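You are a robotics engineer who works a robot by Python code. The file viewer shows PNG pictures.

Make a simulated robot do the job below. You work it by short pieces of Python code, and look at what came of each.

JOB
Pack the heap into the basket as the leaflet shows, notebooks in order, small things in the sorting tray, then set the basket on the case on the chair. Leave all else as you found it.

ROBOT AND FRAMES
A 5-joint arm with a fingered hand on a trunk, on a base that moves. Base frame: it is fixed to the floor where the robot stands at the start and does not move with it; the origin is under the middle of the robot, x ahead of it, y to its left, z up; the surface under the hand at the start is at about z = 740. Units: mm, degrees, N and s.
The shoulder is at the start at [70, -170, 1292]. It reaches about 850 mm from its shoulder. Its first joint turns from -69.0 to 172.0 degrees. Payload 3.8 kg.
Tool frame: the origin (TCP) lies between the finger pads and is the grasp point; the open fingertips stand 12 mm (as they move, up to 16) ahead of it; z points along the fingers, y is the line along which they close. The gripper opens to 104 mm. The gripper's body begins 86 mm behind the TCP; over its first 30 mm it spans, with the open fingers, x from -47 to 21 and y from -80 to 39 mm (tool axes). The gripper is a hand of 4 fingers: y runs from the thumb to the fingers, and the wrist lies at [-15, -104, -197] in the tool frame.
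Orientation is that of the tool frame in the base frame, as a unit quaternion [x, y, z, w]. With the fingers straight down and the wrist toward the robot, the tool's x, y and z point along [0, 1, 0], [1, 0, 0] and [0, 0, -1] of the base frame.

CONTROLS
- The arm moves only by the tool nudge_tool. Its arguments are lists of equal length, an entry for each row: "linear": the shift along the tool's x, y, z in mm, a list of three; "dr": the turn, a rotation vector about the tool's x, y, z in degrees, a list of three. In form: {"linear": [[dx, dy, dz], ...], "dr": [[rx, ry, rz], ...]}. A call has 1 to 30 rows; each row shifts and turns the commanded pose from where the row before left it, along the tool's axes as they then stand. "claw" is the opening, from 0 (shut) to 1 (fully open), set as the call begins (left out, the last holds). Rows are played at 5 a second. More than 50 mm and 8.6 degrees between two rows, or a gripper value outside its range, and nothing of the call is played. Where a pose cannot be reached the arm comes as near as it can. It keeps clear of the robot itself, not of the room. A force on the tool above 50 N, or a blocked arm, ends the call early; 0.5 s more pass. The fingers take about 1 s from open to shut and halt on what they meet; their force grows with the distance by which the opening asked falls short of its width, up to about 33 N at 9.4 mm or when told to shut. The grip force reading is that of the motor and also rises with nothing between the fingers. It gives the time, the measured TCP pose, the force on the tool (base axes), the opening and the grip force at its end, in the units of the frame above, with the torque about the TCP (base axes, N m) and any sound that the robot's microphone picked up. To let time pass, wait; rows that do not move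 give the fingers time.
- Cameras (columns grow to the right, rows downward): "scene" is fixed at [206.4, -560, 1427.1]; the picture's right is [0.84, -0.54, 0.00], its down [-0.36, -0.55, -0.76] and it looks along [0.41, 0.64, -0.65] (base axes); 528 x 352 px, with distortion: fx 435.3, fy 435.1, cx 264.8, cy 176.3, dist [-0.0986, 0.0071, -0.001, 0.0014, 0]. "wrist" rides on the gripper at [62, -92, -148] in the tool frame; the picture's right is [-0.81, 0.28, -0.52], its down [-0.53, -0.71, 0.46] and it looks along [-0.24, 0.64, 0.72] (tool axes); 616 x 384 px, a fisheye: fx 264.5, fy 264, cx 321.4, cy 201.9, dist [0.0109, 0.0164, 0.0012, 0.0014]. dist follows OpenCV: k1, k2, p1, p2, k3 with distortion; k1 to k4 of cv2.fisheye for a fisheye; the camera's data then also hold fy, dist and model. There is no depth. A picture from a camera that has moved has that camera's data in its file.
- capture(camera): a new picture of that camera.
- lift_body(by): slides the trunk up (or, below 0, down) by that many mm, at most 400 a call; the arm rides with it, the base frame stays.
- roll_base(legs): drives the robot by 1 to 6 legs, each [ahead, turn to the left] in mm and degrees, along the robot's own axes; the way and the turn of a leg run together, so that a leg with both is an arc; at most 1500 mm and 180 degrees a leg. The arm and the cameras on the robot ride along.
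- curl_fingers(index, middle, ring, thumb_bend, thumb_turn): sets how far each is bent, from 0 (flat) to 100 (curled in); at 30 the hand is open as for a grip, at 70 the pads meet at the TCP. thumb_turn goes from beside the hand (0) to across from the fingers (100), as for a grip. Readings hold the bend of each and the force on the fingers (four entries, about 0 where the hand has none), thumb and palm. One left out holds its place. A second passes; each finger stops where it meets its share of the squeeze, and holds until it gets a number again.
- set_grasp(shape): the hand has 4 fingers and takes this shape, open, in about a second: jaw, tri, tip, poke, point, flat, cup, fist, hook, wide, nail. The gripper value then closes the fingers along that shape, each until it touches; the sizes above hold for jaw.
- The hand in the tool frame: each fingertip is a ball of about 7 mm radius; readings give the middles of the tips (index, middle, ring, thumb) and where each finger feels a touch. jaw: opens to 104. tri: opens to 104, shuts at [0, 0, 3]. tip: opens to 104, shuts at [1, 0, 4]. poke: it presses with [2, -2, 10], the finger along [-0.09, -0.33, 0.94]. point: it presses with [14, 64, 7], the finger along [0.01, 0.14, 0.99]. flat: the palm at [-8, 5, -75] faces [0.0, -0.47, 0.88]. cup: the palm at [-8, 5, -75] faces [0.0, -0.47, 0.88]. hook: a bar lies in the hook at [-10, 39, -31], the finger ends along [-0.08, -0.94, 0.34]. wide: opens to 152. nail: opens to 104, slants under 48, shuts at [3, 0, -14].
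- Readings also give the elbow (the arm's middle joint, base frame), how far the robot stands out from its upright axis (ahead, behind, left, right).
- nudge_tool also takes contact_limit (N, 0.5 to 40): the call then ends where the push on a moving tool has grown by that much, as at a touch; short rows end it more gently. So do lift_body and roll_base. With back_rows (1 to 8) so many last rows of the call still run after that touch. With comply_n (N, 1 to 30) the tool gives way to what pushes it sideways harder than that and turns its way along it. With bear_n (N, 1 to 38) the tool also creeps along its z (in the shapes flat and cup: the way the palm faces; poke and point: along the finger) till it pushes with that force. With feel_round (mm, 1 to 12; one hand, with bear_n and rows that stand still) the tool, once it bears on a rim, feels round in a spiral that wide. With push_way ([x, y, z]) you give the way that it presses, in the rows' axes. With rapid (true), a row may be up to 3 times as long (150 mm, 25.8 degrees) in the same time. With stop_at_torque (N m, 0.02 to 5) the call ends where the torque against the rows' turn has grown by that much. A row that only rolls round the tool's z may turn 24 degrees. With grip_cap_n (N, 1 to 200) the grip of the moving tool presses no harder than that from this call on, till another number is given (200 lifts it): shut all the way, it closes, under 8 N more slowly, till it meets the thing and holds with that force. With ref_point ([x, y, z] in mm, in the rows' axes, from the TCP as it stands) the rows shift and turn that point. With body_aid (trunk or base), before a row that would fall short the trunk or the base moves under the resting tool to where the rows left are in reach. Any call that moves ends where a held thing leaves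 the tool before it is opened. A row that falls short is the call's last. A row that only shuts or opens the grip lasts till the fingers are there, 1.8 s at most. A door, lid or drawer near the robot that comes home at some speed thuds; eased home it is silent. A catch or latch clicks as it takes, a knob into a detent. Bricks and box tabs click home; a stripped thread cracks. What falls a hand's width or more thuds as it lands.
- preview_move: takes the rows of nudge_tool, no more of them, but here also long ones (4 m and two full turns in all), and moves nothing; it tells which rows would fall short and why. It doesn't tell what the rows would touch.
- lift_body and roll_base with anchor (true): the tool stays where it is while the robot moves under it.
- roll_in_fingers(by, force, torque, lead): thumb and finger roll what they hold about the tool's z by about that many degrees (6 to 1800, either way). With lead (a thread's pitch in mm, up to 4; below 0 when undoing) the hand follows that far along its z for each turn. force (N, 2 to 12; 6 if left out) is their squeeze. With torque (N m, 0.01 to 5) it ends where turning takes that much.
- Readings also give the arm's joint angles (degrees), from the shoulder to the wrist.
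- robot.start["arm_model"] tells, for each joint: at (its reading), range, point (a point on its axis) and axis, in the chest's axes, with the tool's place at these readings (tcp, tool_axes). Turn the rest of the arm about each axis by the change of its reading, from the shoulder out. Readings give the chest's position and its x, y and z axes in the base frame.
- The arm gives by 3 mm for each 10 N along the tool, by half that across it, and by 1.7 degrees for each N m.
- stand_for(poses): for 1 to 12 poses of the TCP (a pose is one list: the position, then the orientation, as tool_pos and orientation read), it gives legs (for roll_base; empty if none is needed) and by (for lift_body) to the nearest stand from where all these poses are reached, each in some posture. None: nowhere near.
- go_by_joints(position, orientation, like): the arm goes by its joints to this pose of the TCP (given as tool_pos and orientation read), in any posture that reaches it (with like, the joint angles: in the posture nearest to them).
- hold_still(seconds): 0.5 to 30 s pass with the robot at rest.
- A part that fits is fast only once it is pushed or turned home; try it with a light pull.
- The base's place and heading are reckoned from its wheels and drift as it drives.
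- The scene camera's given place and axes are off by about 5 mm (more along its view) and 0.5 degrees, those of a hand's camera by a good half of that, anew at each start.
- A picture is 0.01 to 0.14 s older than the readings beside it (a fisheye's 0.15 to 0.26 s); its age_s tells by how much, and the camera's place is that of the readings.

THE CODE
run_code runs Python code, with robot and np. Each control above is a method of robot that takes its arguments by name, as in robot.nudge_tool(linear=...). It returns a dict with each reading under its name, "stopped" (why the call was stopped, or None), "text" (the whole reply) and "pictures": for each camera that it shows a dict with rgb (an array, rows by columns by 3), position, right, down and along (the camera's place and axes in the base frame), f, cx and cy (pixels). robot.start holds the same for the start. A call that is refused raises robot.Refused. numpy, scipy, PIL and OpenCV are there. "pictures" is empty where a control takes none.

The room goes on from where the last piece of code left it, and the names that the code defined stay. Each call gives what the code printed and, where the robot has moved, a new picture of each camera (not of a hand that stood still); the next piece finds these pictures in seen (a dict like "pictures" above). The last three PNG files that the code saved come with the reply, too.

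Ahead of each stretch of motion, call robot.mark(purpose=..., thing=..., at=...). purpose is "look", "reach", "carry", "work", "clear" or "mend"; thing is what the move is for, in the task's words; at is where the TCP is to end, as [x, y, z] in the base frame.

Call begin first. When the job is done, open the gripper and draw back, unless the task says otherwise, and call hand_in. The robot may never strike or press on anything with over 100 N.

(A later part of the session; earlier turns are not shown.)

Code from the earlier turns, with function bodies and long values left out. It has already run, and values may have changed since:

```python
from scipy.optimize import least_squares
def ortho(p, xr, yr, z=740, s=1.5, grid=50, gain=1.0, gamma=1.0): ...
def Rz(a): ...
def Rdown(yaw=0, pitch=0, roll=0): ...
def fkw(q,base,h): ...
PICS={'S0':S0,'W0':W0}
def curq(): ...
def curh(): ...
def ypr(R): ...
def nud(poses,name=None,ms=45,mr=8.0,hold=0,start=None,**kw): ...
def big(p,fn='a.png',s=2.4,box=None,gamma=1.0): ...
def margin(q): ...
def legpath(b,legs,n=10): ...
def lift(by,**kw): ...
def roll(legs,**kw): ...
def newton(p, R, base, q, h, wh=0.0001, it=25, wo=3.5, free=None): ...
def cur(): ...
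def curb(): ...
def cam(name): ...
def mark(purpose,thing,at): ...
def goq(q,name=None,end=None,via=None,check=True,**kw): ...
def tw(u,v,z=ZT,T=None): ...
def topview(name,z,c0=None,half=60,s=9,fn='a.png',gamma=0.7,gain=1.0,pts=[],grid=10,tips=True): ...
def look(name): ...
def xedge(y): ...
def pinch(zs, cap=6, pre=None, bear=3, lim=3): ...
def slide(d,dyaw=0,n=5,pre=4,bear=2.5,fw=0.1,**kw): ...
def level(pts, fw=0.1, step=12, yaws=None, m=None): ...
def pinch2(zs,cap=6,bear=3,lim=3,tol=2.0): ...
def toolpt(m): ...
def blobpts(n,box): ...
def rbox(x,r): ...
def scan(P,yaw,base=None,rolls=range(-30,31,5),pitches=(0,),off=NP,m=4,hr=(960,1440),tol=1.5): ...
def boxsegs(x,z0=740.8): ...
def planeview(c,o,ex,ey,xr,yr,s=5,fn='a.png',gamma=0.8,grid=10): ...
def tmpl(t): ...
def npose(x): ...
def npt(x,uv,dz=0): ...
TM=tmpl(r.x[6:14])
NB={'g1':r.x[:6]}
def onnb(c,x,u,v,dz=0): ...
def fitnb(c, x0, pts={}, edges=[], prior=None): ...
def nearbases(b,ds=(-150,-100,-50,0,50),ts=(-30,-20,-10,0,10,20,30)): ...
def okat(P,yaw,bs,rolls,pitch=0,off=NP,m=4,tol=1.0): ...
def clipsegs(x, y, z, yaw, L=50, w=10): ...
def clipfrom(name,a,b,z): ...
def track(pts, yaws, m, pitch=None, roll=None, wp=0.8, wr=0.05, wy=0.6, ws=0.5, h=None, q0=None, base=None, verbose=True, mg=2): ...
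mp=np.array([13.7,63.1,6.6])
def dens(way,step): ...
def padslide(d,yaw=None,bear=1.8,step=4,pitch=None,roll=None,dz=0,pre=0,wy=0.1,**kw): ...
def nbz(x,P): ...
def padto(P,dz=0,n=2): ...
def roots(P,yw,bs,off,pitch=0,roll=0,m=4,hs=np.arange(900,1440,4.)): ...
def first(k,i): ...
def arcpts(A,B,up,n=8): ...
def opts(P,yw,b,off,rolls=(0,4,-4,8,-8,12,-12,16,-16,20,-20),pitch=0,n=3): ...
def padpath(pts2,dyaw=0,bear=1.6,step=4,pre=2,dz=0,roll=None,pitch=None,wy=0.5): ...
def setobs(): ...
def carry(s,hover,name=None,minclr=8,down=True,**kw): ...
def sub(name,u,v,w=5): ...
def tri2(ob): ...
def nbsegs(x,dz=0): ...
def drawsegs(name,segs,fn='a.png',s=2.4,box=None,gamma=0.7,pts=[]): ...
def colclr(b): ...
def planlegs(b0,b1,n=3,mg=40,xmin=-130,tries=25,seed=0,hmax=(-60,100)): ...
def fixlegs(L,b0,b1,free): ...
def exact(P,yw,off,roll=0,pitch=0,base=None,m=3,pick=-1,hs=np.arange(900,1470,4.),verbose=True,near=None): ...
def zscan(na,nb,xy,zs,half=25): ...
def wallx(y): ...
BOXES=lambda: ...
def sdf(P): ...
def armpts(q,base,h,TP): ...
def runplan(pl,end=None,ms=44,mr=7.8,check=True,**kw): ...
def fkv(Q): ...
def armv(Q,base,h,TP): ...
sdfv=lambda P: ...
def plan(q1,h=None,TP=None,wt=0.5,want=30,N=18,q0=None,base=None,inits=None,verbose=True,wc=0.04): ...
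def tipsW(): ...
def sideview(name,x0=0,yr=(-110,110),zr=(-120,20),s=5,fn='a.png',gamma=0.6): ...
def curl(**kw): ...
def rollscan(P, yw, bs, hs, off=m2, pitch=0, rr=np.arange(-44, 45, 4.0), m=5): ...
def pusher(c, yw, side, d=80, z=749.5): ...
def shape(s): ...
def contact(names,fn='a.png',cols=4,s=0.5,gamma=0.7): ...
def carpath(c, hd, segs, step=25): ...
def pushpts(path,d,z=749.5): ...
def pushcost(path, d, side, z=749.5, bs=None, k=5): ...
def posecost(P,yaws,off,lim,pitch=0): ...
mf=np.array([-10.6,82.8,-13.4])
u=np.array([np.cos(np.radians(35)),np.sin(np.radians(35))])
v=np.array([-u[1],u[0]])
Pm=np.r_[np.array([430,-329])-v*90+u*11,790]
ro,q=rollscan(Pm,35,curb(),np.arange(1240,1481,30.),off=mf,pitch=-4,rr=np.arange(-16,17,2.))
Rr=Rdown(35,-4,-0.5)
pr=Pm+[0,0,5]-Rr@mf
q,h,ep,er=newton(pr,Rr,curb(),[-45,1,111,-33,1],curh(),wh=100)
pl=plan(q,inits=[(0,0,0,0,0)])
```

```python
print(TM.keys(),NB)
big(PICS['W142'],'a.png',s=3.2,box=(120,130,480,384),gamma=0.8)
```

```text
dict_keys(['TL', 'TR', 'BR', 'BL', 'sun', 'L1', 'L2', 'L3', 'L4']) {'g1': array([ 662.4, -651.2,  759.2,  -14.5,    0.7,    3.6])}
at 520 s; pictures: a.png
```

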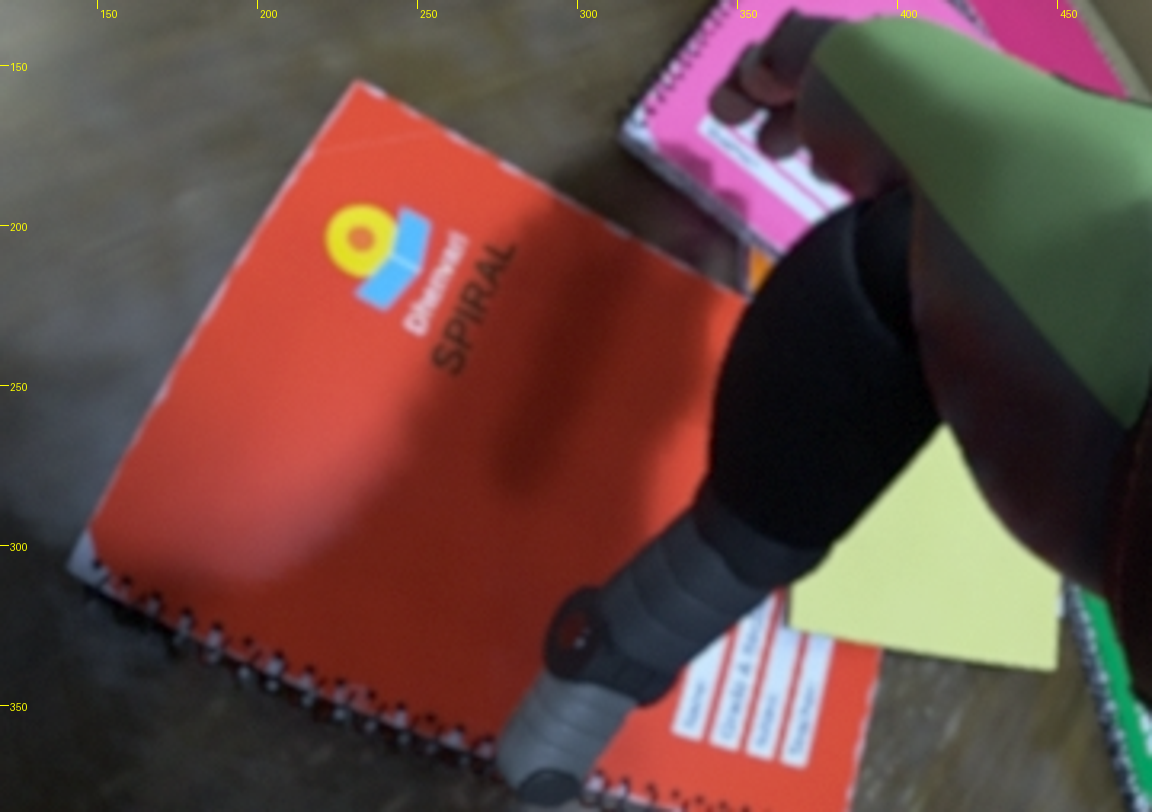

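```python
print(TM)
c=cam('W142');px=lambda X,Y,box=(120,130),s=3.2:(box[0]+X/s-.5,box[1]+Y/s-.5)
x0=np.array([420,-590,755,37,0,0.])
x=fitnb(c,x0,pts={'TR':px(357,78),'TL':px(66,567),'sun':px(361,239)},edges=[('R',*px(745,295)),('R',*px(550,187)),('B',*px(880,670)),('B',*px(849,805)),('L',*px(470,750)),('L',*px(250,672))],prior=np.array([0,0,0.0,0,0.05,0.05]))
NB['red']=x
drawsegs('W142',nbsegs(x),box=(120,130,480,384),s=3.2)
```

```text
{'TL': (0, np.float64(206.549184667984)), 'TR': (np.float64(145.67776612075767), np.float64(206.549184667984)), 'BR': (np.float64(145.67776612075767), 0), 'BL': (0, 0), 'sun': (np.float64(101.18377047091901), np.float64(181.80126568066098)), 'L1': (np.float64(17.95397776687341), np.float64(62.69044386496761)), 'L2': (np.float64(121.1956763782687), np.float64(62.69044386496761)), 'L3': (np.float64(121.1956763782687), np.float64(19.03131623887278)), 'L4': (np.float64(17.95397776687341), np.float64(19.03131623887278))}
pose [ 421.5 -579.5  757.7   38.    -1.2   -3. ] res [ 0.1 -0.5 -0.2  0.2 -0.4  1.9  0.4 -0.5 -0.2  0.3  0.2 -2.2  0.   0.   0.   0.  -0.1 -0.1]
{'TL': [294.5, -416.9, 747.5], 'TR': [409.1, -327.1, 751.6], 'BR': [536.1, -489.7, 761.8], 'BL': [421.5, -579.5, 757.7]}
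at 520 s; pictures: a.png
```

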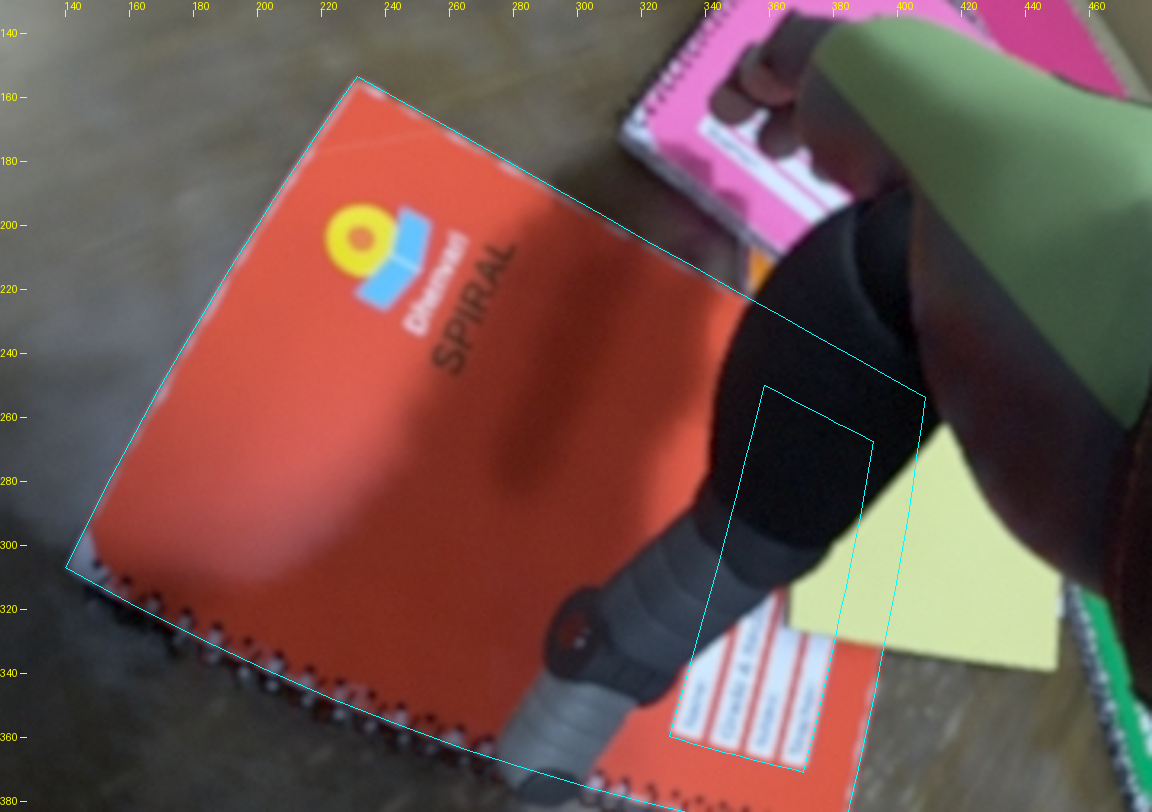

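```python
u=np.array([np.cos(np.radians(38)),np.sin(np.radians(38))]);v=np.array([-u[1],u[0]])
Pm=np.r_[np.array([409.1,-327.1])-v*100+u*11,772];print(Pm)
P0=toolpt(mf)
ps,Q=track([P0+(Pm-P0)*[1,1,0.3],Pm],[36.5,37],mf,pitch=-4.3,roll=0,wr=0.02,wp=1,wy=1)
r=nud(ps)
look('W143');print(np.round(tipsW(),1))
im=topview('W143',756,c0=(480,-410),half=70,s=7,pts=list(tipsW()[:3]))
ortho(cam('W142'),(150,330),(-480,-180),z=740.8,s=3.4,grid=10,gamma=0.6).save('b.png')
```

```text
[ 479.3 -399.1  772. ]
   0 q [-45.   1. 108. -30.  -1.] ypr [36.2 -4.  -1.2] err 0.05
   1 q [-43.   1. 104. -29.  -2.] ypr [37.2 -4.5 -1.9] err 0.03
t 520.8 p [ 407.7 -441.6  764.9] ypr [37.  -4.5 -1.8] q [-43.3   1.  104.3 -28.5  -2. ] h 1400.7 base [ 166.5 -412.    34.8] F [0.3, 0.1, -0.1] M [0.0, 0.0, 0.0] w 151.7 gf 0.0 ff [0.0, 0.0, 0.0, 0.0, 0.1, 0.1] stop None
    ["joints allow a turn about the tool's z of: [0.0, 0.0]", 'stops so far: 1, the hardest at 54 N']
[[ 470.5 -386.1  772.6]
 [ 481.5 -399.6  772. ]
 [ 492.1 -413.2  776.6]
 [ 342.4 -489.9  786. ]]
tips [ 470.5 -386.1  772.6] [ 342.4 -489.9  786. ] mid [ 406.5 -438.   779.3]
at 521 s; pictures: scene, wrist, a.png, b.png
```

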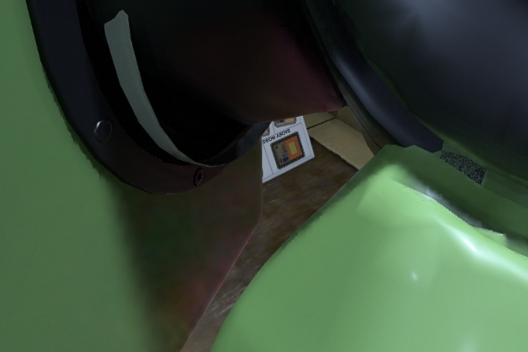

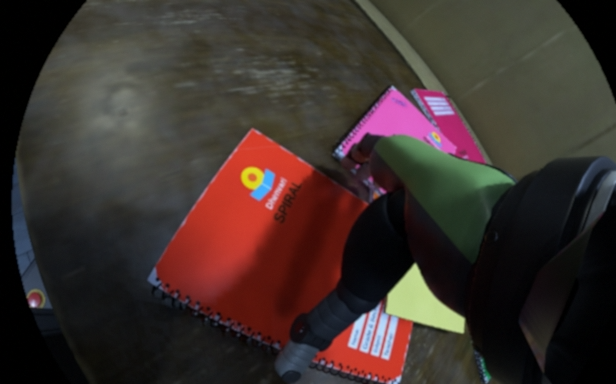

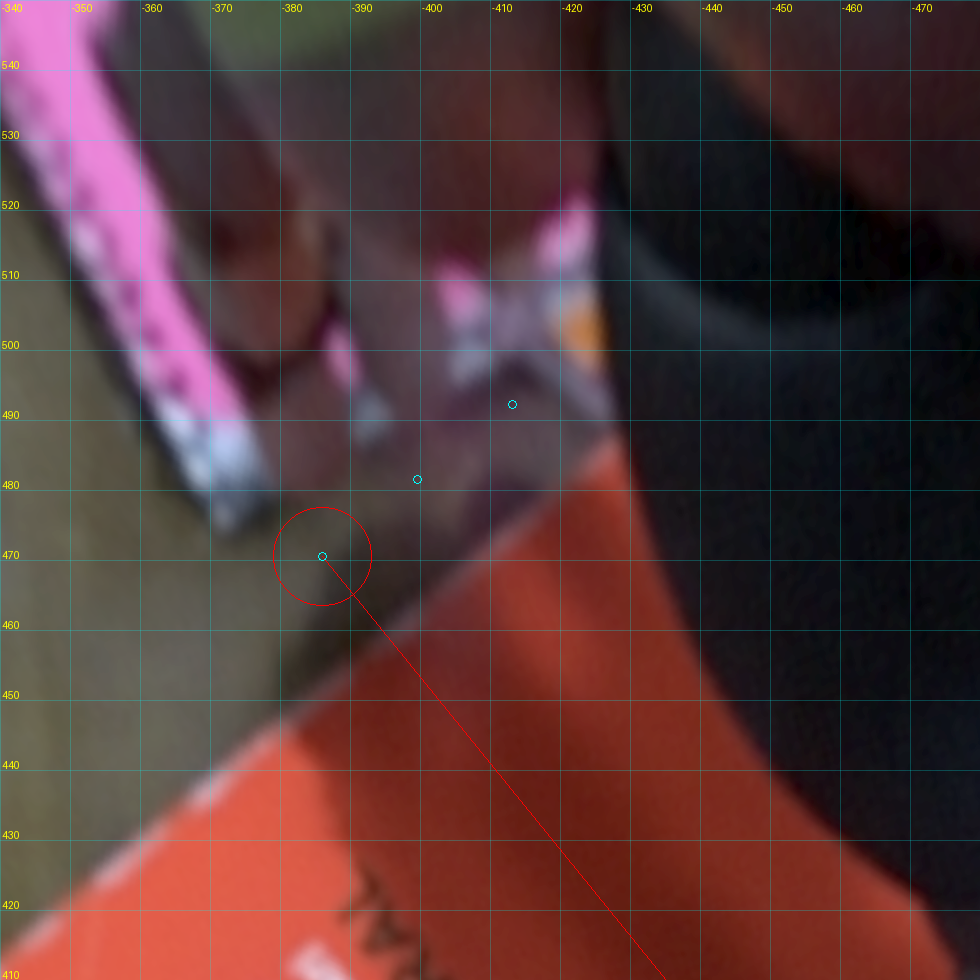

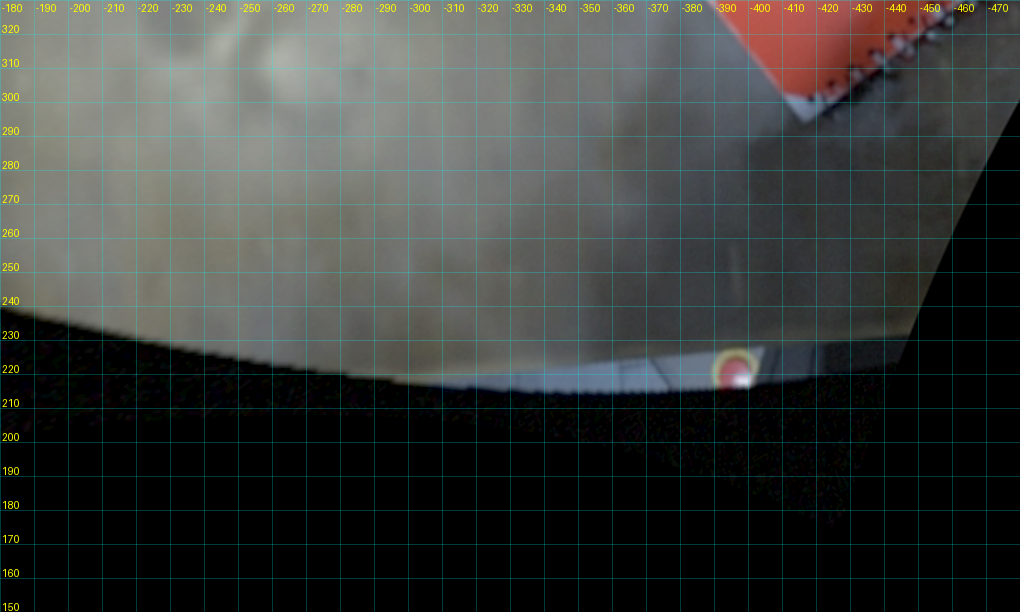

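```python
r=lift(-23,contact_limit=2);print(np.round(tipsW(),1))
if tipsW()[1,2]<752.5:
    mark('work','red notebook',[250,-548,742])
    r=roll([(-90,0)],contact_limit=8)
look('W144');print(np.round(tipsW(),1))
topview('W144',752,c0=(380,-480),half=170,s=3,pts=list(tipsW()[:3]));None
```

```text
t 523.2 p [ 408.1 -442.1  741.8] ypr [37.  -4.5 -1.8] q [-43.2   1.1 104.1 -28.4  -1.9] h 1379.4 base [ 166.  -412.2   34.8] F [0.2, -0.9, -0.2] M [0.02, 0.02, 0.0] w 151.7 gf 0.0 ff [0.0, 0.1, 0.0, 0.1, 0.1, 0.1] stop None
    ['stops so far: 1, the hardest at 54 N']
[[ 470.6 -386.8  749.6]
 [ 481.7 -400.3  749. ]
 [ 492.3 -413.9  753.6]
 [ 342.6 -490.6  763. ]]
t 526.7 p [ 332.7 -497.6  741.7] ypr [36.8 -4.4 -1.8] q [-43.1   1.1 104.  -28.4  -2. ] h 1379.4 base [  92.6 -465.3   34.7] F [-0.5, -0.5, 0.9] M [0.0, 0.0, -0.03] w 151.5 gf 0.0 ff [0.1, 0.1, 0.2, 0.1, 0.1, 0.1] stop None
    ['stops so far: 1, the hardest at 54 N']
[[ 395.5 -441.   749.3]
 [ 406.6 -455.9  748.7]
 [ 416.2 -469.4  752.8]
 [ 267.2 -545.8  762.7]]
tips [ 395.5 -441.   749.3] [ 267.2 -545.8  762.7] mid [ 331.4 -493.4  756. ]
at 527 s; pictures: scene, wrist, a.png
```

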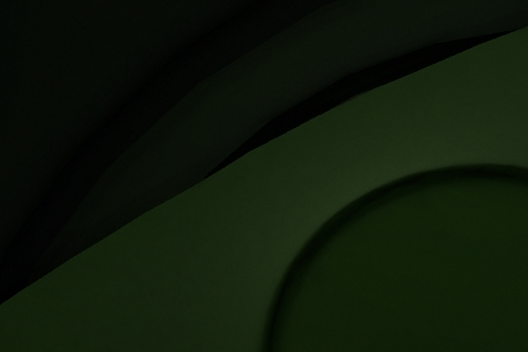

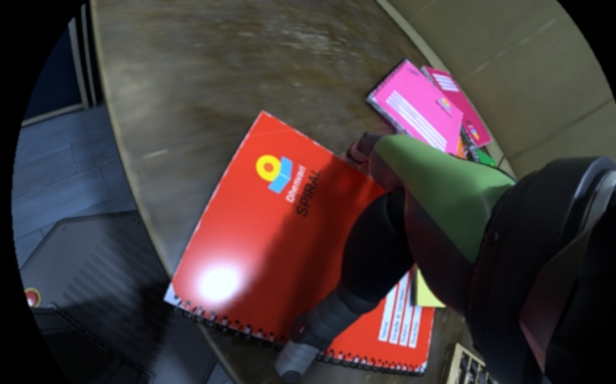

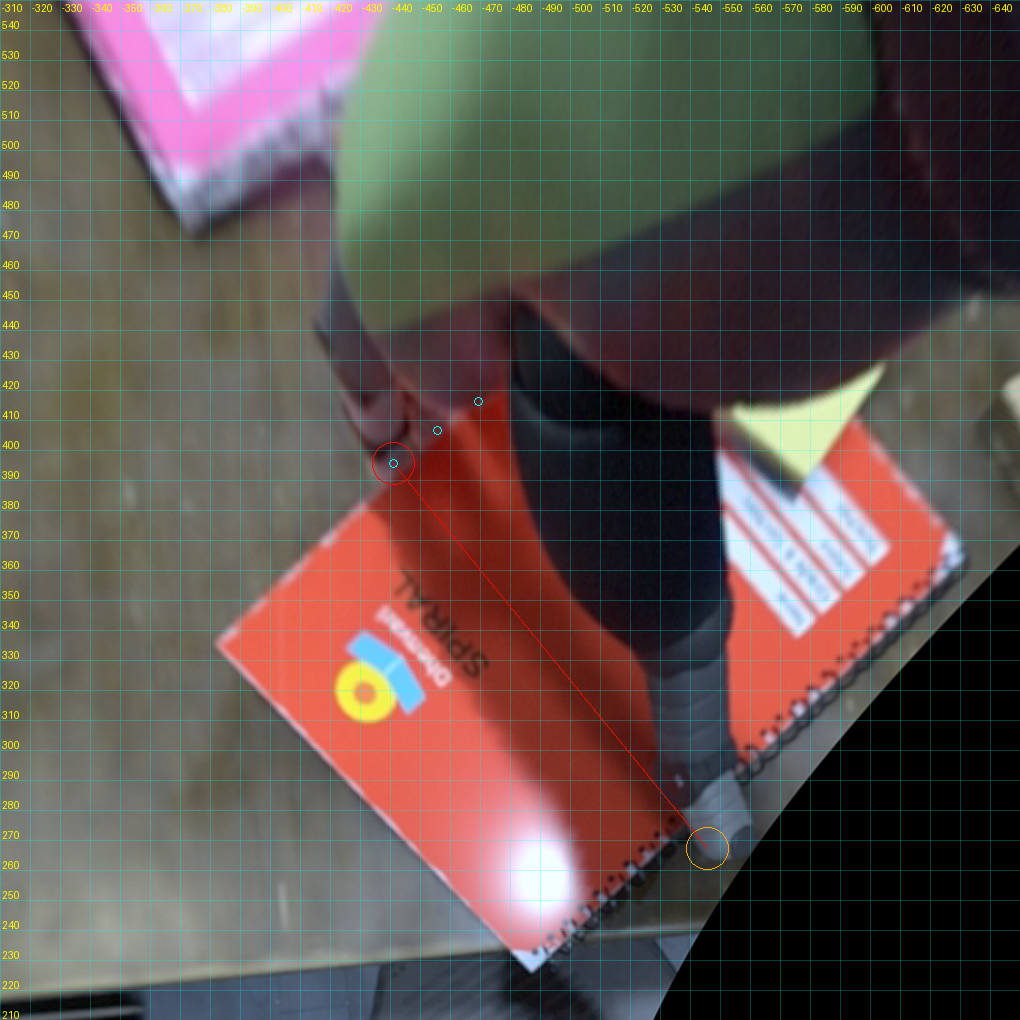

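```python
def ride(P,b0,b1):
    P=np.array(P,float);o=P.copy();o[...,:2]=(P[...,:2]-b0[:2])@Rz(b1[2]-b0[2])[:2,:2].T+b1[:2];return o
P0=toolpt(mf);P1=P0+np.array([np.sin(np.radians(43))*16-1,-np.cos(np.radians(43))*16-1,0])
ps,Q=track([P0+(P1-P0)*0.5,P1],[35.5,34],mf,pitch=-4.3,roll=0,wr=0.02,wp=1,wy=1)
for d,a in ((-100,-8),(-110,-8),(-115,-6)):
    b1=legpath(curb(),[(d,a)])[-1];Pe=ride(P1,curb(),b1);yw=34+a+3;u=Rz(yw)[:2,0];v=Rz(yw)[:2,1];c=Pe[:2]-80*u+15*v
    print(d,a,b1,'mid',Pe,'centre',c,'inside',c[0]-xedge(c[1]),'TR',c+73*u+103*v,'BR',c+73*u-103*v)
```

```text
0 q [-43.   2. 104. -28.   1.] ypr [35.5 -4.4 -1.2] err 0.0
   1 q [-43.   3. 104. -28.   3.] ypr [34.  -4.3 -0.5] err 0.0
-100 -8 [   7.1 -515.9   26.7] mid [ 326.3 -564.   748.7] centre [ 249.  -589.7] inside 5.807374616091579 TR [ 262.9 -464.2] BR [ 362.8 -644.4]
-110 -8 [  -1.5 -521.    26.7] mid [ 317.7 -569.1  748.7] centre [ 240.4 -594.8] inside -3.165787461045653 TR [ 254.4 -469.3] BR [ 354.2 -649.5]
-115 -6 [  -4.7 -525.3   28.7] mid [ 315.9 -562.2  748.7] centre [ 239.6 -590.6] inside -3.713488006513728 TR [ 249.1 -464.7] BR [ 355.2 -641.3]
at 527 s; pictures: none, as the robot has not moved
```

```python
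mark('work','red notebook',[272,-588,742])
r=nud(ps)
r=roll([(-78,-8)],contact_limit=8)
look('W145');print(np.round(tipsW(),1))
topview('W145',749.3,c0=(300,-560),half=170,s=3,pts=list(tipsW()[:3]));None
```

```text
t 528.1 p [ 341.1 -503.4  740.9] ypr [34.2 -4.2 -0.5] q [-43.1   3.2 103.7 -27.8   3.2] h 1378.0 base [  92.4 -464.4   34.7] F [-0.1, 0.5, 1.2] M [0.0, 0.01, 0.01] w 151.5 gf 0.0 ff [0.0, 0.0, 0.2, 0.1, 0.0, 0.1] stop None
    ["joints allow a turn about the tool's z of: [0.0, 0.0]", 'stops so far: 1, the hardest at 54 N']
t 531.1 p [ 264.6 -578.3  742.1] ypr [26.4 -4.1 -0.6] q [-43.1   3.2 103.7 -27.8   3.1] h 1378.2 base [  21.9 -506.6   26.9] F [0.2, 0.0, 0.5] M [0.02, -0.03, 0.02] w 151.5 gf 0.0 ff [0.0, 0.5, 0.1, 0.0, 0.0, 0.1] stop None
    ['touch: [-, [-12.2, 76.6, -11.5], -, -]', 'stops so far: 1, the hardest at 54 N']
[[ 337.1 -534.5  750.4]
 [ 345.2 -551.1  749.3]
 [ 353.5 -564.4  753.5]
 [ 191.7 -613.9  762.6]]
tips [ 337.1 -534.5  750.4] [ 191.7 -613.9  762.6] mid [ 264.4 -574.2  756.5]
at 532 s; pictures: scene, wrist, a.png
```

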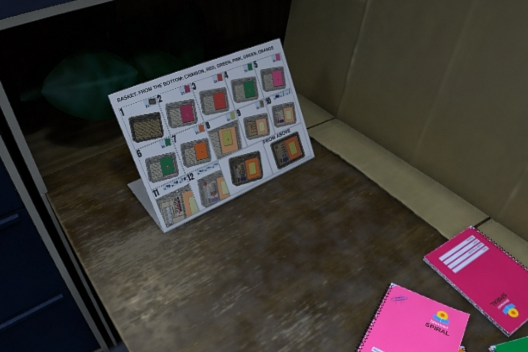

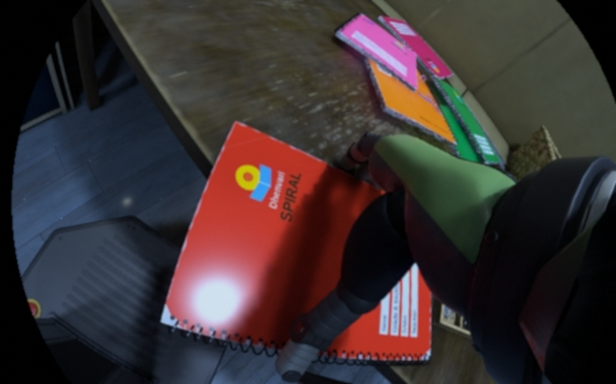

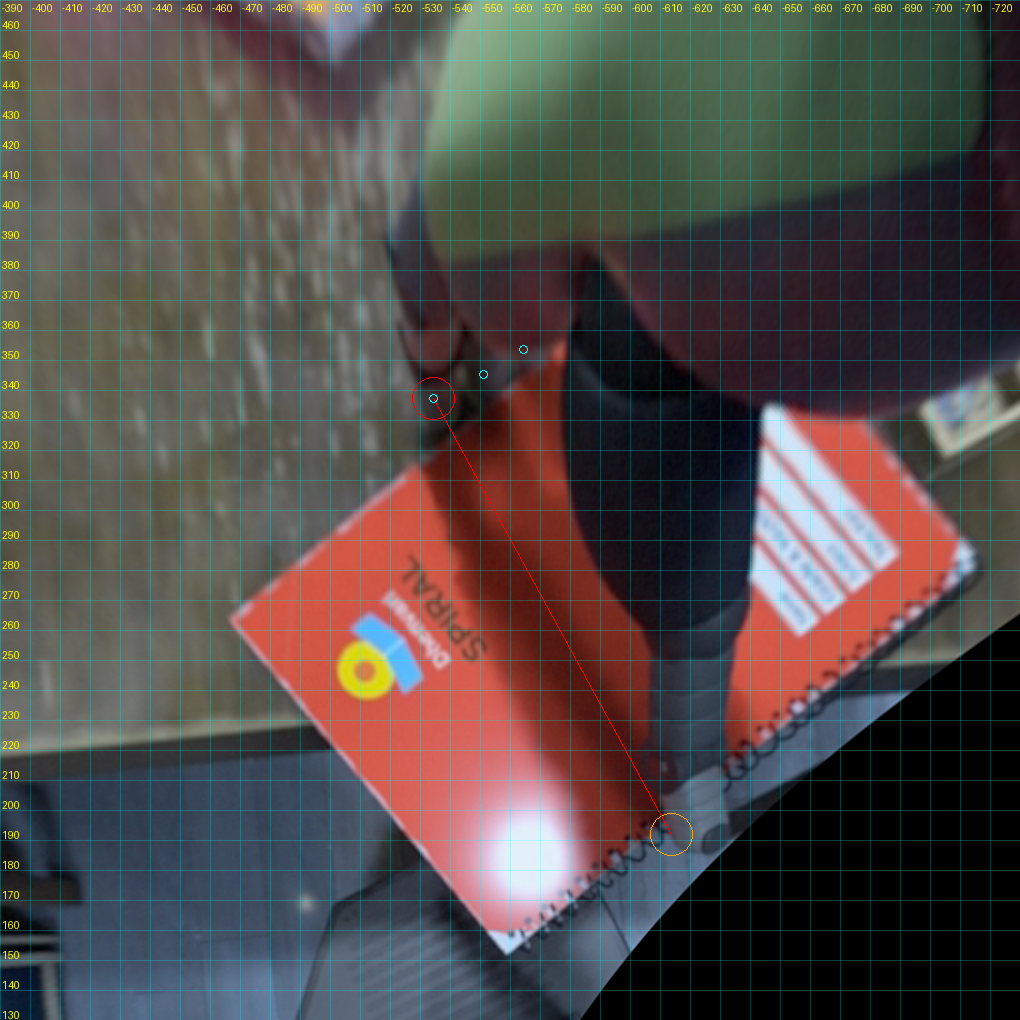

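```python
P0=toolpt(mf);e=ypr(cur()[1]);d=np.array([-13.5,-9,0])
ps,Q=track([P0+d*0.5,P0+d,P0+d+[3,2,8],P0+d+[12,10,35],P0+d+[35,30,70],P0+d+[60,50,95]],[26]*6,mf,pitch=[-4.2,-4.2,-4,-3,-2,0],roll=0,wr=0.02,wp=1,wy=0.3)
r=nud(ps[:2],contact_limit=6)
mark('clear','red notebook',[320,-540,840])
r=nud(ps[2:])
look('W146');print(np.round(tipsW(),1))
topview('W146',749.3,c0=(400,-540),half=250,s=2,grid=20,tips=False);None
```

```text
0 q [-44.   3. 104. -27.   4.] ypr [26.2 -4.1 -0.4] err 0.0
   3 q [-47.   4. 112. -32.   4.] ypr [26.3 -3.5 -0.3] err 0.02
   5 q [-42.   1. 122. -42.   2.] ypr [25.6  0.2  0.8] err 0.02
t 532.7 p [ 251.  -587.9  744.4] ypr [26.4 -4.6 -0.7] q [-45.3   3.6 104.5 -27.    3.6] h 1378.6 base [  23.7 -505.6   26.9] F [0.3, -0.1, 1.4] M [0.03, -0.04, 0.03] w 151.8 gf 0.0 ff [0.0, 1.1, 0.4, 0.0, 0.0, 0.0] stop None
    ['touch: [-, [-11.7, 79.4, -11.4], [-28.3, 82.5, -10.9], -]', "joints allow a turn about the tool's z of: [0.0, 0.0]", 'stops so far: 1, the hardest at 54 N']
t 534.1 p [ 309.9 -534.1  831.1] ypr [25.5  0.2  1. ] q [-42.1   0.4 121.8 -42.5   1.9] h 1378.5 base [  23.4 -506.    26.9] F [0.2, 0.3, -1.0] M [-0.02, -0.02, 0.0] w 151.6 gf 0.1 ff [0.0, 0.1, 0.1, 0.0, 0.0, 0.0] stop None
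    ["joints allow a turn about the tool's z of: [0.0, 0.0]", 'stops so far: 1, the hardest at 54 N']
[[ 382.3 -492.1  845.9]
 [ 390.1 -508.9  844.3]
 [ 398.  -522.5  848.3]
 [ 235.3 -569.6  845.7]]
at 535 s; pictures: scene, wrist, a.png
```

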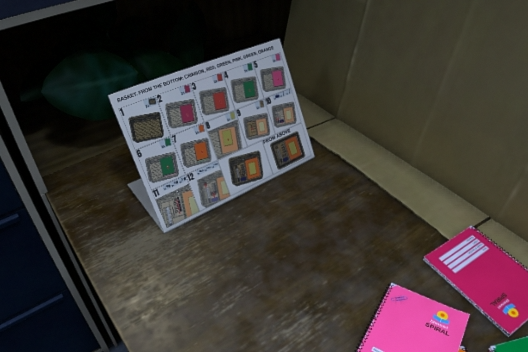

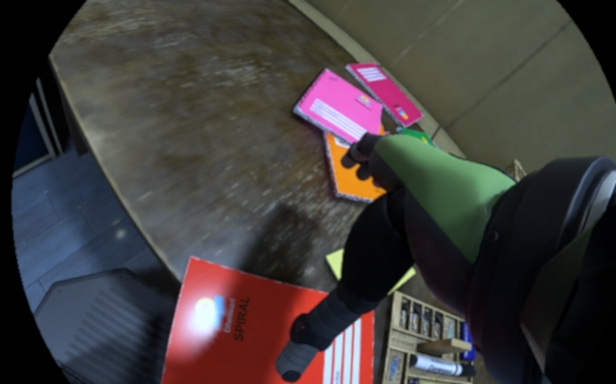

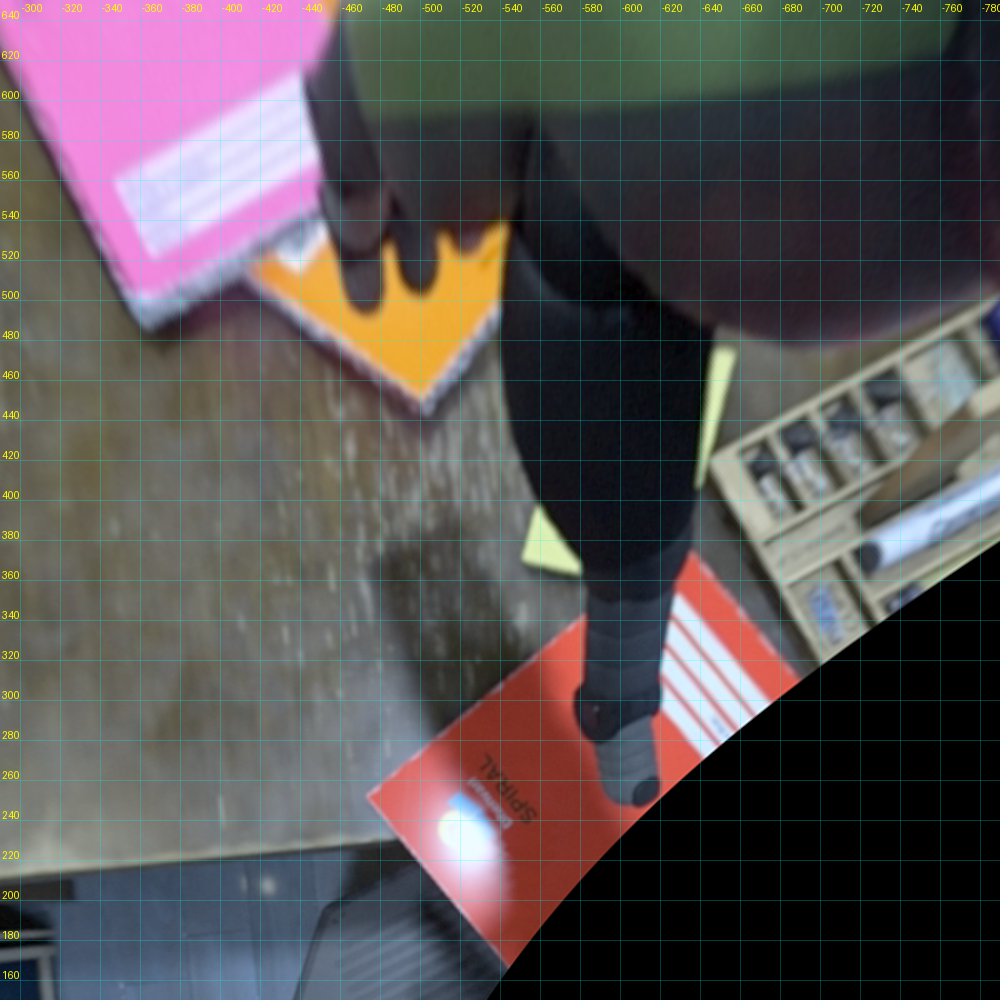

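```python
mn=np.array([3,0,-14.5]);hs=np.arange(1000,1481,20.)
b0=curb();print(b0)
bs=np.array([legpath(b0,[(d,a)])[-1] for d,a in ((0,0),(0,10),(0,20),(0,28),(50,10),(50,20),(50,28),(90,20))]);print(np.round(bs),[round(colclr(b)) for b in bs])
def table(name,P,yaws,off=mn,pitch=0,lim=8,bs_=None):
    b_=bs if bs_ is None else bs_;RO=np.array([rollscan(P,yw,b_,hs,off=np.array(off),pitch=pitch,rr=np.arange(-16,17,4.))[0] for yw in yaws]);print(name)
    for i in range(len(b_)):
        s=''
        for k,yw in enumerate(yaws):
            a=np.abs(RO[k,i])
            if np.nanmin(np.r_[a,99])<lim: j=np.nanargmin(a);s+=' %d:h%d/r%d'%(yw,hs[j],RO[k,i,j])
        print('   b%d'%i,s)
table('p1 far edge',[693,-312,752],[92,105,117,130,-75,-63,-50,-38])
table('p1 TR',[746,-412,760],[10,27,40,55,72,90,105,-108,-75])
table('P1',[672,-468,757],[30,45,60,75,90,100])
table('orange right edge',[485,-565,753],[-60,-38,-15,120,142,165])
table('orange near corner',[425,-510,751],[-90,-75,-60,75,90,105,120])
table('LARGE',np.r_[tw(127,84)[:2],760],[-75,-60,-45,105,120,135],off=[-10,0,-14.5])
table('SMALL',np.r_[tw(17.5,25)[:2],760],[-90,-60,-30,90,120,150],off=[-6.5,0,-14.5])
```

```text
[  23.6 -505.8   26.9]
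[[  24. -506.   27.]
 [  24. -506.   37.]
 [  24. -506.   47.]
 [  24. -506.   55.]
 [  66. -479.   37.]
 [  63. -476.   47.]
 [  61. -473.   55.]
 [  95. -452.   47.]] [206, 180, 155, 137, 136, 113, 97, 80]
p1 far edge
   b0 
   b1 
   b2 
   b3 
   b4 
   b5 
   b6  92:h1020/r1 105:h1000/r-1
   b7 
p1 TR
   b0  10:h1000/r1
   b1  10:h1300/r0
   b2  10:h1340/r-3 27:h1080/r5 40:h1060/r0 55:h1000/r1
   b3  10:h1360/r-6 40:h1100/r3 55:h1080/r0 72:h1040/r1 90:h1000/r-1
   b4  10:h1340/r0
   b5  10:h1400/r-1 27:h1100/r6 40:h1100/r-1 55:h1060/r2 72:h1040/r-2 90:h1000/r-4
   b6  10:h1400/r-4 40:h1140/r1 55:h1120/r4 72:h1100/r2 90:h1080/r-1 105:h1040/r0
   b7  10:h1420/r-1 27:h1120/r7 40:h1120/r-1 55:h1100/r1 72:h1080/r0 90:h1040/r2 105:h1020/r-1
P1
   b0 
   b1  30:h1080/r0 45:h1020/r2 60:h1000/r-3
   b2  30:h1120/r4 45:h1120/r-7 60:h1100/r-2 75:h1080/r0 90:h1060/r-2 100:h1020/r2
   b3  45:h1160/r6 60:h1160/r-4 75:h1140/r1 90:h1120/r1 100:h1100/r1
   b4  30:h1100/r0 45:h1060/r5 60:h1040/r4 75:h1020/r2 90:h1000/r-1
   b5  60:h1140/r-1 75:h1120/r4 90:h1120/r-3 100:h1100/r0
   b6  100:h1160/r-1
   b7  75:h1160/r1 90:h1140/r4 100:h1140/r0
orange right edge
   b0  120:h1040/r1 142:h1040/r-6
   b1  -15:h1140/r4
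   b2 
   b3  -60:h1260/r0 -38:h1220/r1 -15:h1200/r-1
   b4 
   b5 
   b6  -60:h1260/r0 -38:h1200/r1
   b7 
orange near corner
   b0  90:h1000/r5 105:h1000/r-6
   b1  120:h1100/r6
   b2  75:h1180/r-7
   b3  75:h1240/r-4
   b4 
   b5 
   b6  75:h1280/r-7
   b7 
LARGE
   b0  -75:h1240/r3
   b1  -75:h1340/r1 -60:h1300/r1 -45:h1280/r-2
   b2  -75:h1420/r0 -60:h1360/r0 -45:h1300/r-1
   b3  -75:h1480/r0 -60:h1400/r0 -45:h1320/r-2
   b4  -75:h1340/r1 -60:h1300/r0 -45:h1260/r-3
   b5  -75:h1420/r0 -60:h1340/r0 -45:h1300/r-7
   b6  -75:h1460/r0 -60:h1360/r0
   b7  -75:h1400/r0 -60:h1320/r-2
SMALL
   b0 
   b1 
   b2  -90:h1340/r0 -60:h1220/r-5
   b3  -90:h1440/r0 -60:h1260/r-5
   b4  -90:h1300/r-7
   b5  -90:h1340/r0
   b6  -90:h1400/r0
   b7  -90:h1300/r0
at 535 s; pictures: none, as the robot has not moved
```

```python
b3=legpath(curb(),[(0,28)])[-1];hs=np.arange(1120,1481,40.);print(hs)
for P in ([640,-472,765],[596,-524,765],[530,-560,762],[460,-505,760]):
    print(P)
    for yw in (-40,-20,0,20,40,60):
        ro,q=rollscan(P,yw,b3,hs,off=mp,pitch=5,rr=np.arange(-28,29,4.));print('  ',yw,np.round(ro[0]))
```

```text
[1120. 1160. 1200. 1240. 1280. 1320. 1360. 1400. 1440. 1480.]
[640, -472, 765]
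   -40 [nan nan nan nan nan nan nan nan nan nan]
   -20 [nan -3. nan nan nan nan nan nan nan nan]
   0 [ nan -17. -10.  nan  nan  nan  nan  nan  nan  nan]
   20 [ nan -26. -19.  -4.  nan   8.   6.   6.   6.   5.]
   40 [ nan  nan  nan  27.  -5. -10. -11. -11. -11. -12.]
   60 [ nan  nan  22.   7. -14. -21. -23. -24. -25. -27.]
[596, -524, 765]
   -40 [nan nan nan nan nan nan nan nan nan nan]
   -20 [nan 14. nan nan nan nan nan nan nan nan]
   0 [ nan -21.  -4.  nan  nan  nan  nan  nan  nan  nan]
   20 [nan nan nan nan nan nan nan 19. 14. 10.]
   40 [nan nan nan nan nan 13.  1. -4. -6. -8.]
   60 [ nan  nan  nan  22.   9.  -5. -14. -18. -21. -23.]
[530, -560, 762]
   -40 [nan nan nan nan nan nan nan nan nan nan]
   -20 [nan nan nan nan nan nan nan nan nan nan]
   0 [nan nan nan nan nan nan nan nan nan nan]
   20 [nan nan nan nan nan nan nan nan 24. 18.]
   40 [nan nan nan nan nan 27. 16.  7.  2. -2.]
   60 [ nan  nan  nan  nan  21.   8.  -3. -10. -14. -17.]
[460, -505, 760]
   -40 [nan nan nan nan nan nan nan nan nan nan]
   -20 [nan nan nan nan nan nan nan nan nan nan]
   0 [nan nan nan nan nan nan nan nan nan nan]
   20 [nan nan nan nan nan nan nan nan nan 26.]
   40 [nan nan nan nan nan nan 17. 10.  7.  4.]
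   60 [ nan  nan  nan  nan  nan   8.  -2.  -7. -10. -12.]
at 535 s; pictures: none, as the robot has not moved
```

```python
mark('reach','large pink paper clip',[590,-510,775])
r=roll([(0,28)])
r=shape('point')
def solveq(P,yw,off,pitch=0,roll0=0,h=None,q0=None,base=None,wr=0.02):
    h=curh() if h is None else h;base=curb() if base is None else base;q0=curq() if q0 is None else q0;off=np.array(off,float)
    def f(q):
        p,R=fkw(q,base,h);e=ypr(R);return np.r_[(p+R@off-P),((e[0]-yw+180)%360-180),e[1]-pitch,(e[2]-roll0)*wr,max(0,4-margin(q))*3]
    r=least_squares(f,q0);q=r.x;p,R=fkw(q,base,h);print('solveq q',np.round(q),'ypr',ypr(R),'err',np.round(np.linalg.norm(r.fun[:3]),2),'m',round(margin(q)));return q,p,R
q,p,R=solveq(np.array([628,-476,800.]),48,mp,pitch=5)
r=goq(q,end=(p,R))
look('W147');print(toolpt(mp))
topview('W147',757,c0=(620,-480),half=110,s=4.5,tips=False,pts=[toolpt(mp)]);None
```

```text
t 536.5 p [ 291.2 -400.1  829.6] ypr [52.9  0.2  0.9] q [-42.2   0.5 121.8 -42.4   2. ] h 1378.5 base [  23.7 -506.1   54.2] F [0.2, -0.4, -0.4] M [-0.02, -0.01, -0.02] w 151.6 gf 0.0 ff [0.1, 0.0, 0.1, 0.1, 0.1, 0.0] stop None
    ['stops so far: 1, the hardest at 54 N']
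t 538.1 p [ 291.2 -400.2  829.7] ypr [52.9  0.2  0.9] q [-42.2   0.5 121.8 -42.4   2.1] h 1378.5 base [  23.6 -505.8   54.2] F [0.2, -0.7, 1.3] M [-0.03, -0.01, 0.0] w 0.1 gf 0.0 ff [0.1, 0.1, 0.0, 0.0, 0.0, 0.0] stop None
    ['stops so far: 1, the hardest at 54 N']
solveq q [-32.  45.  90. -22.  38.] ypr [ 48.    5.  -14.3] err 0.0 m 34
t 540.8 p [ 594.3 -530.8  805.1] ypr [ 48.2   5.1 -14.3] q [-32.   44.8  89.8 -22.1  38.5] h 1378.5 base [  23.9 -505.8   54.2] F [0.8, -1.2, -0.2] M [0.01, 0.01, 0.01] w 0.1 gf 0.0 ff [0.1, 0.0, 0.0, 0.0, 0.0, 0.0] stop None
    ["joints allow a turn about the tool's z of: [0.0, 0.0]", 'stops so far: 1, the hardest at 54 N']
[ 627.5 -473.8  801.1]
at 541 s; pictures: scene, wrist, a.png
```

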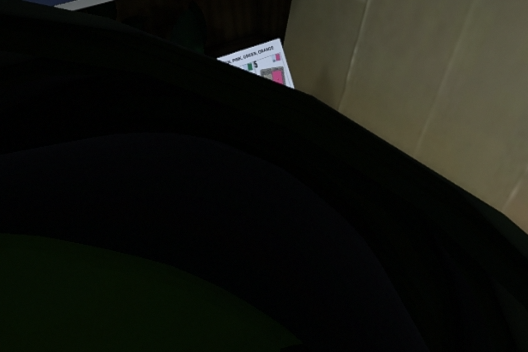

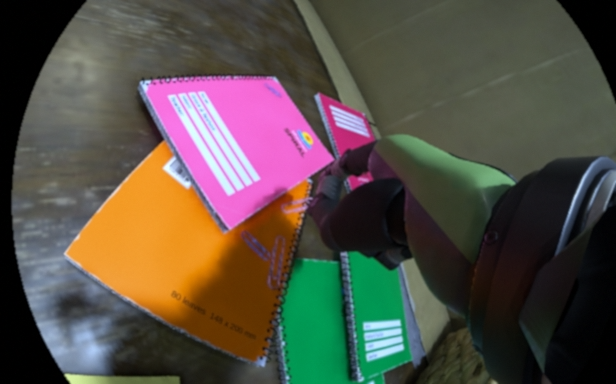

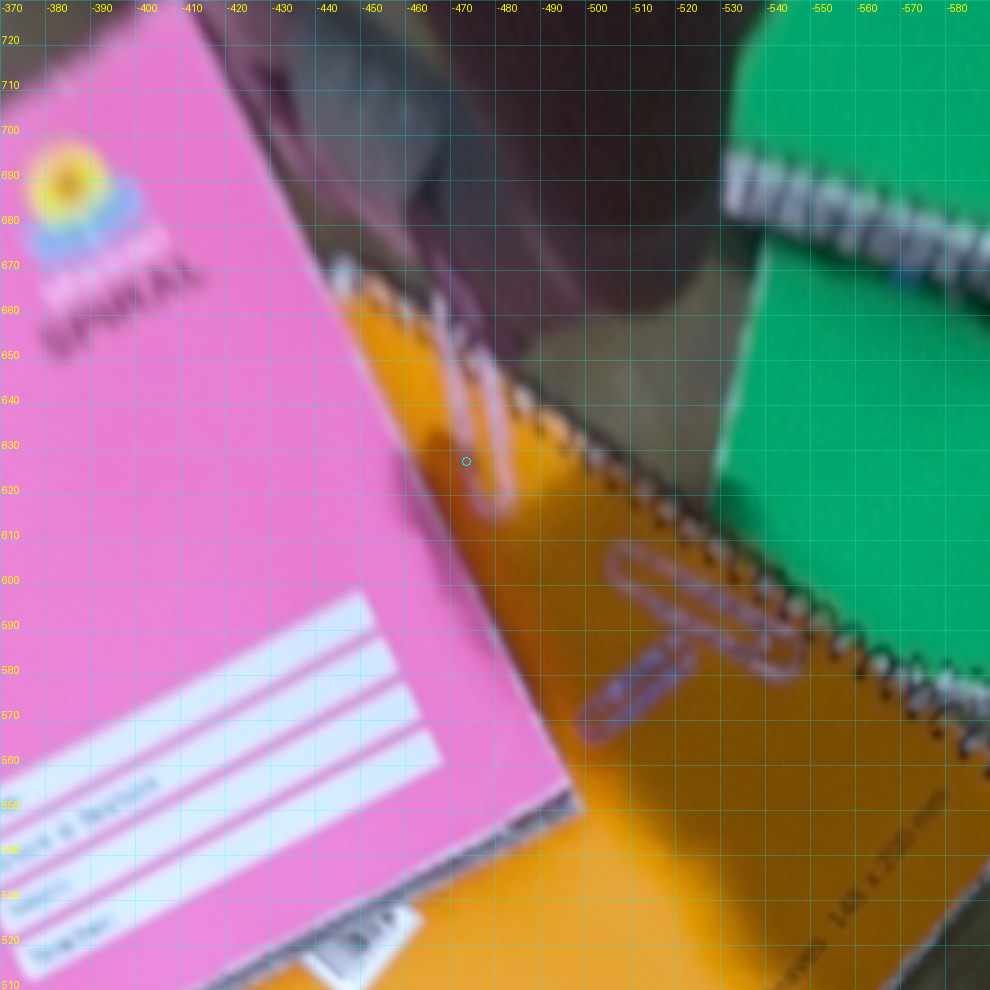

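```python
big(PICS['W147'],'a.png',s=3.6,box=(50,60,360,384),gamma=0.8)
big(PICS['W147'],'b.png',s=9,box=(220,160,340,300),gamma=0.7)
```

```text
at 541 s; pictures: a.png, b.png
```

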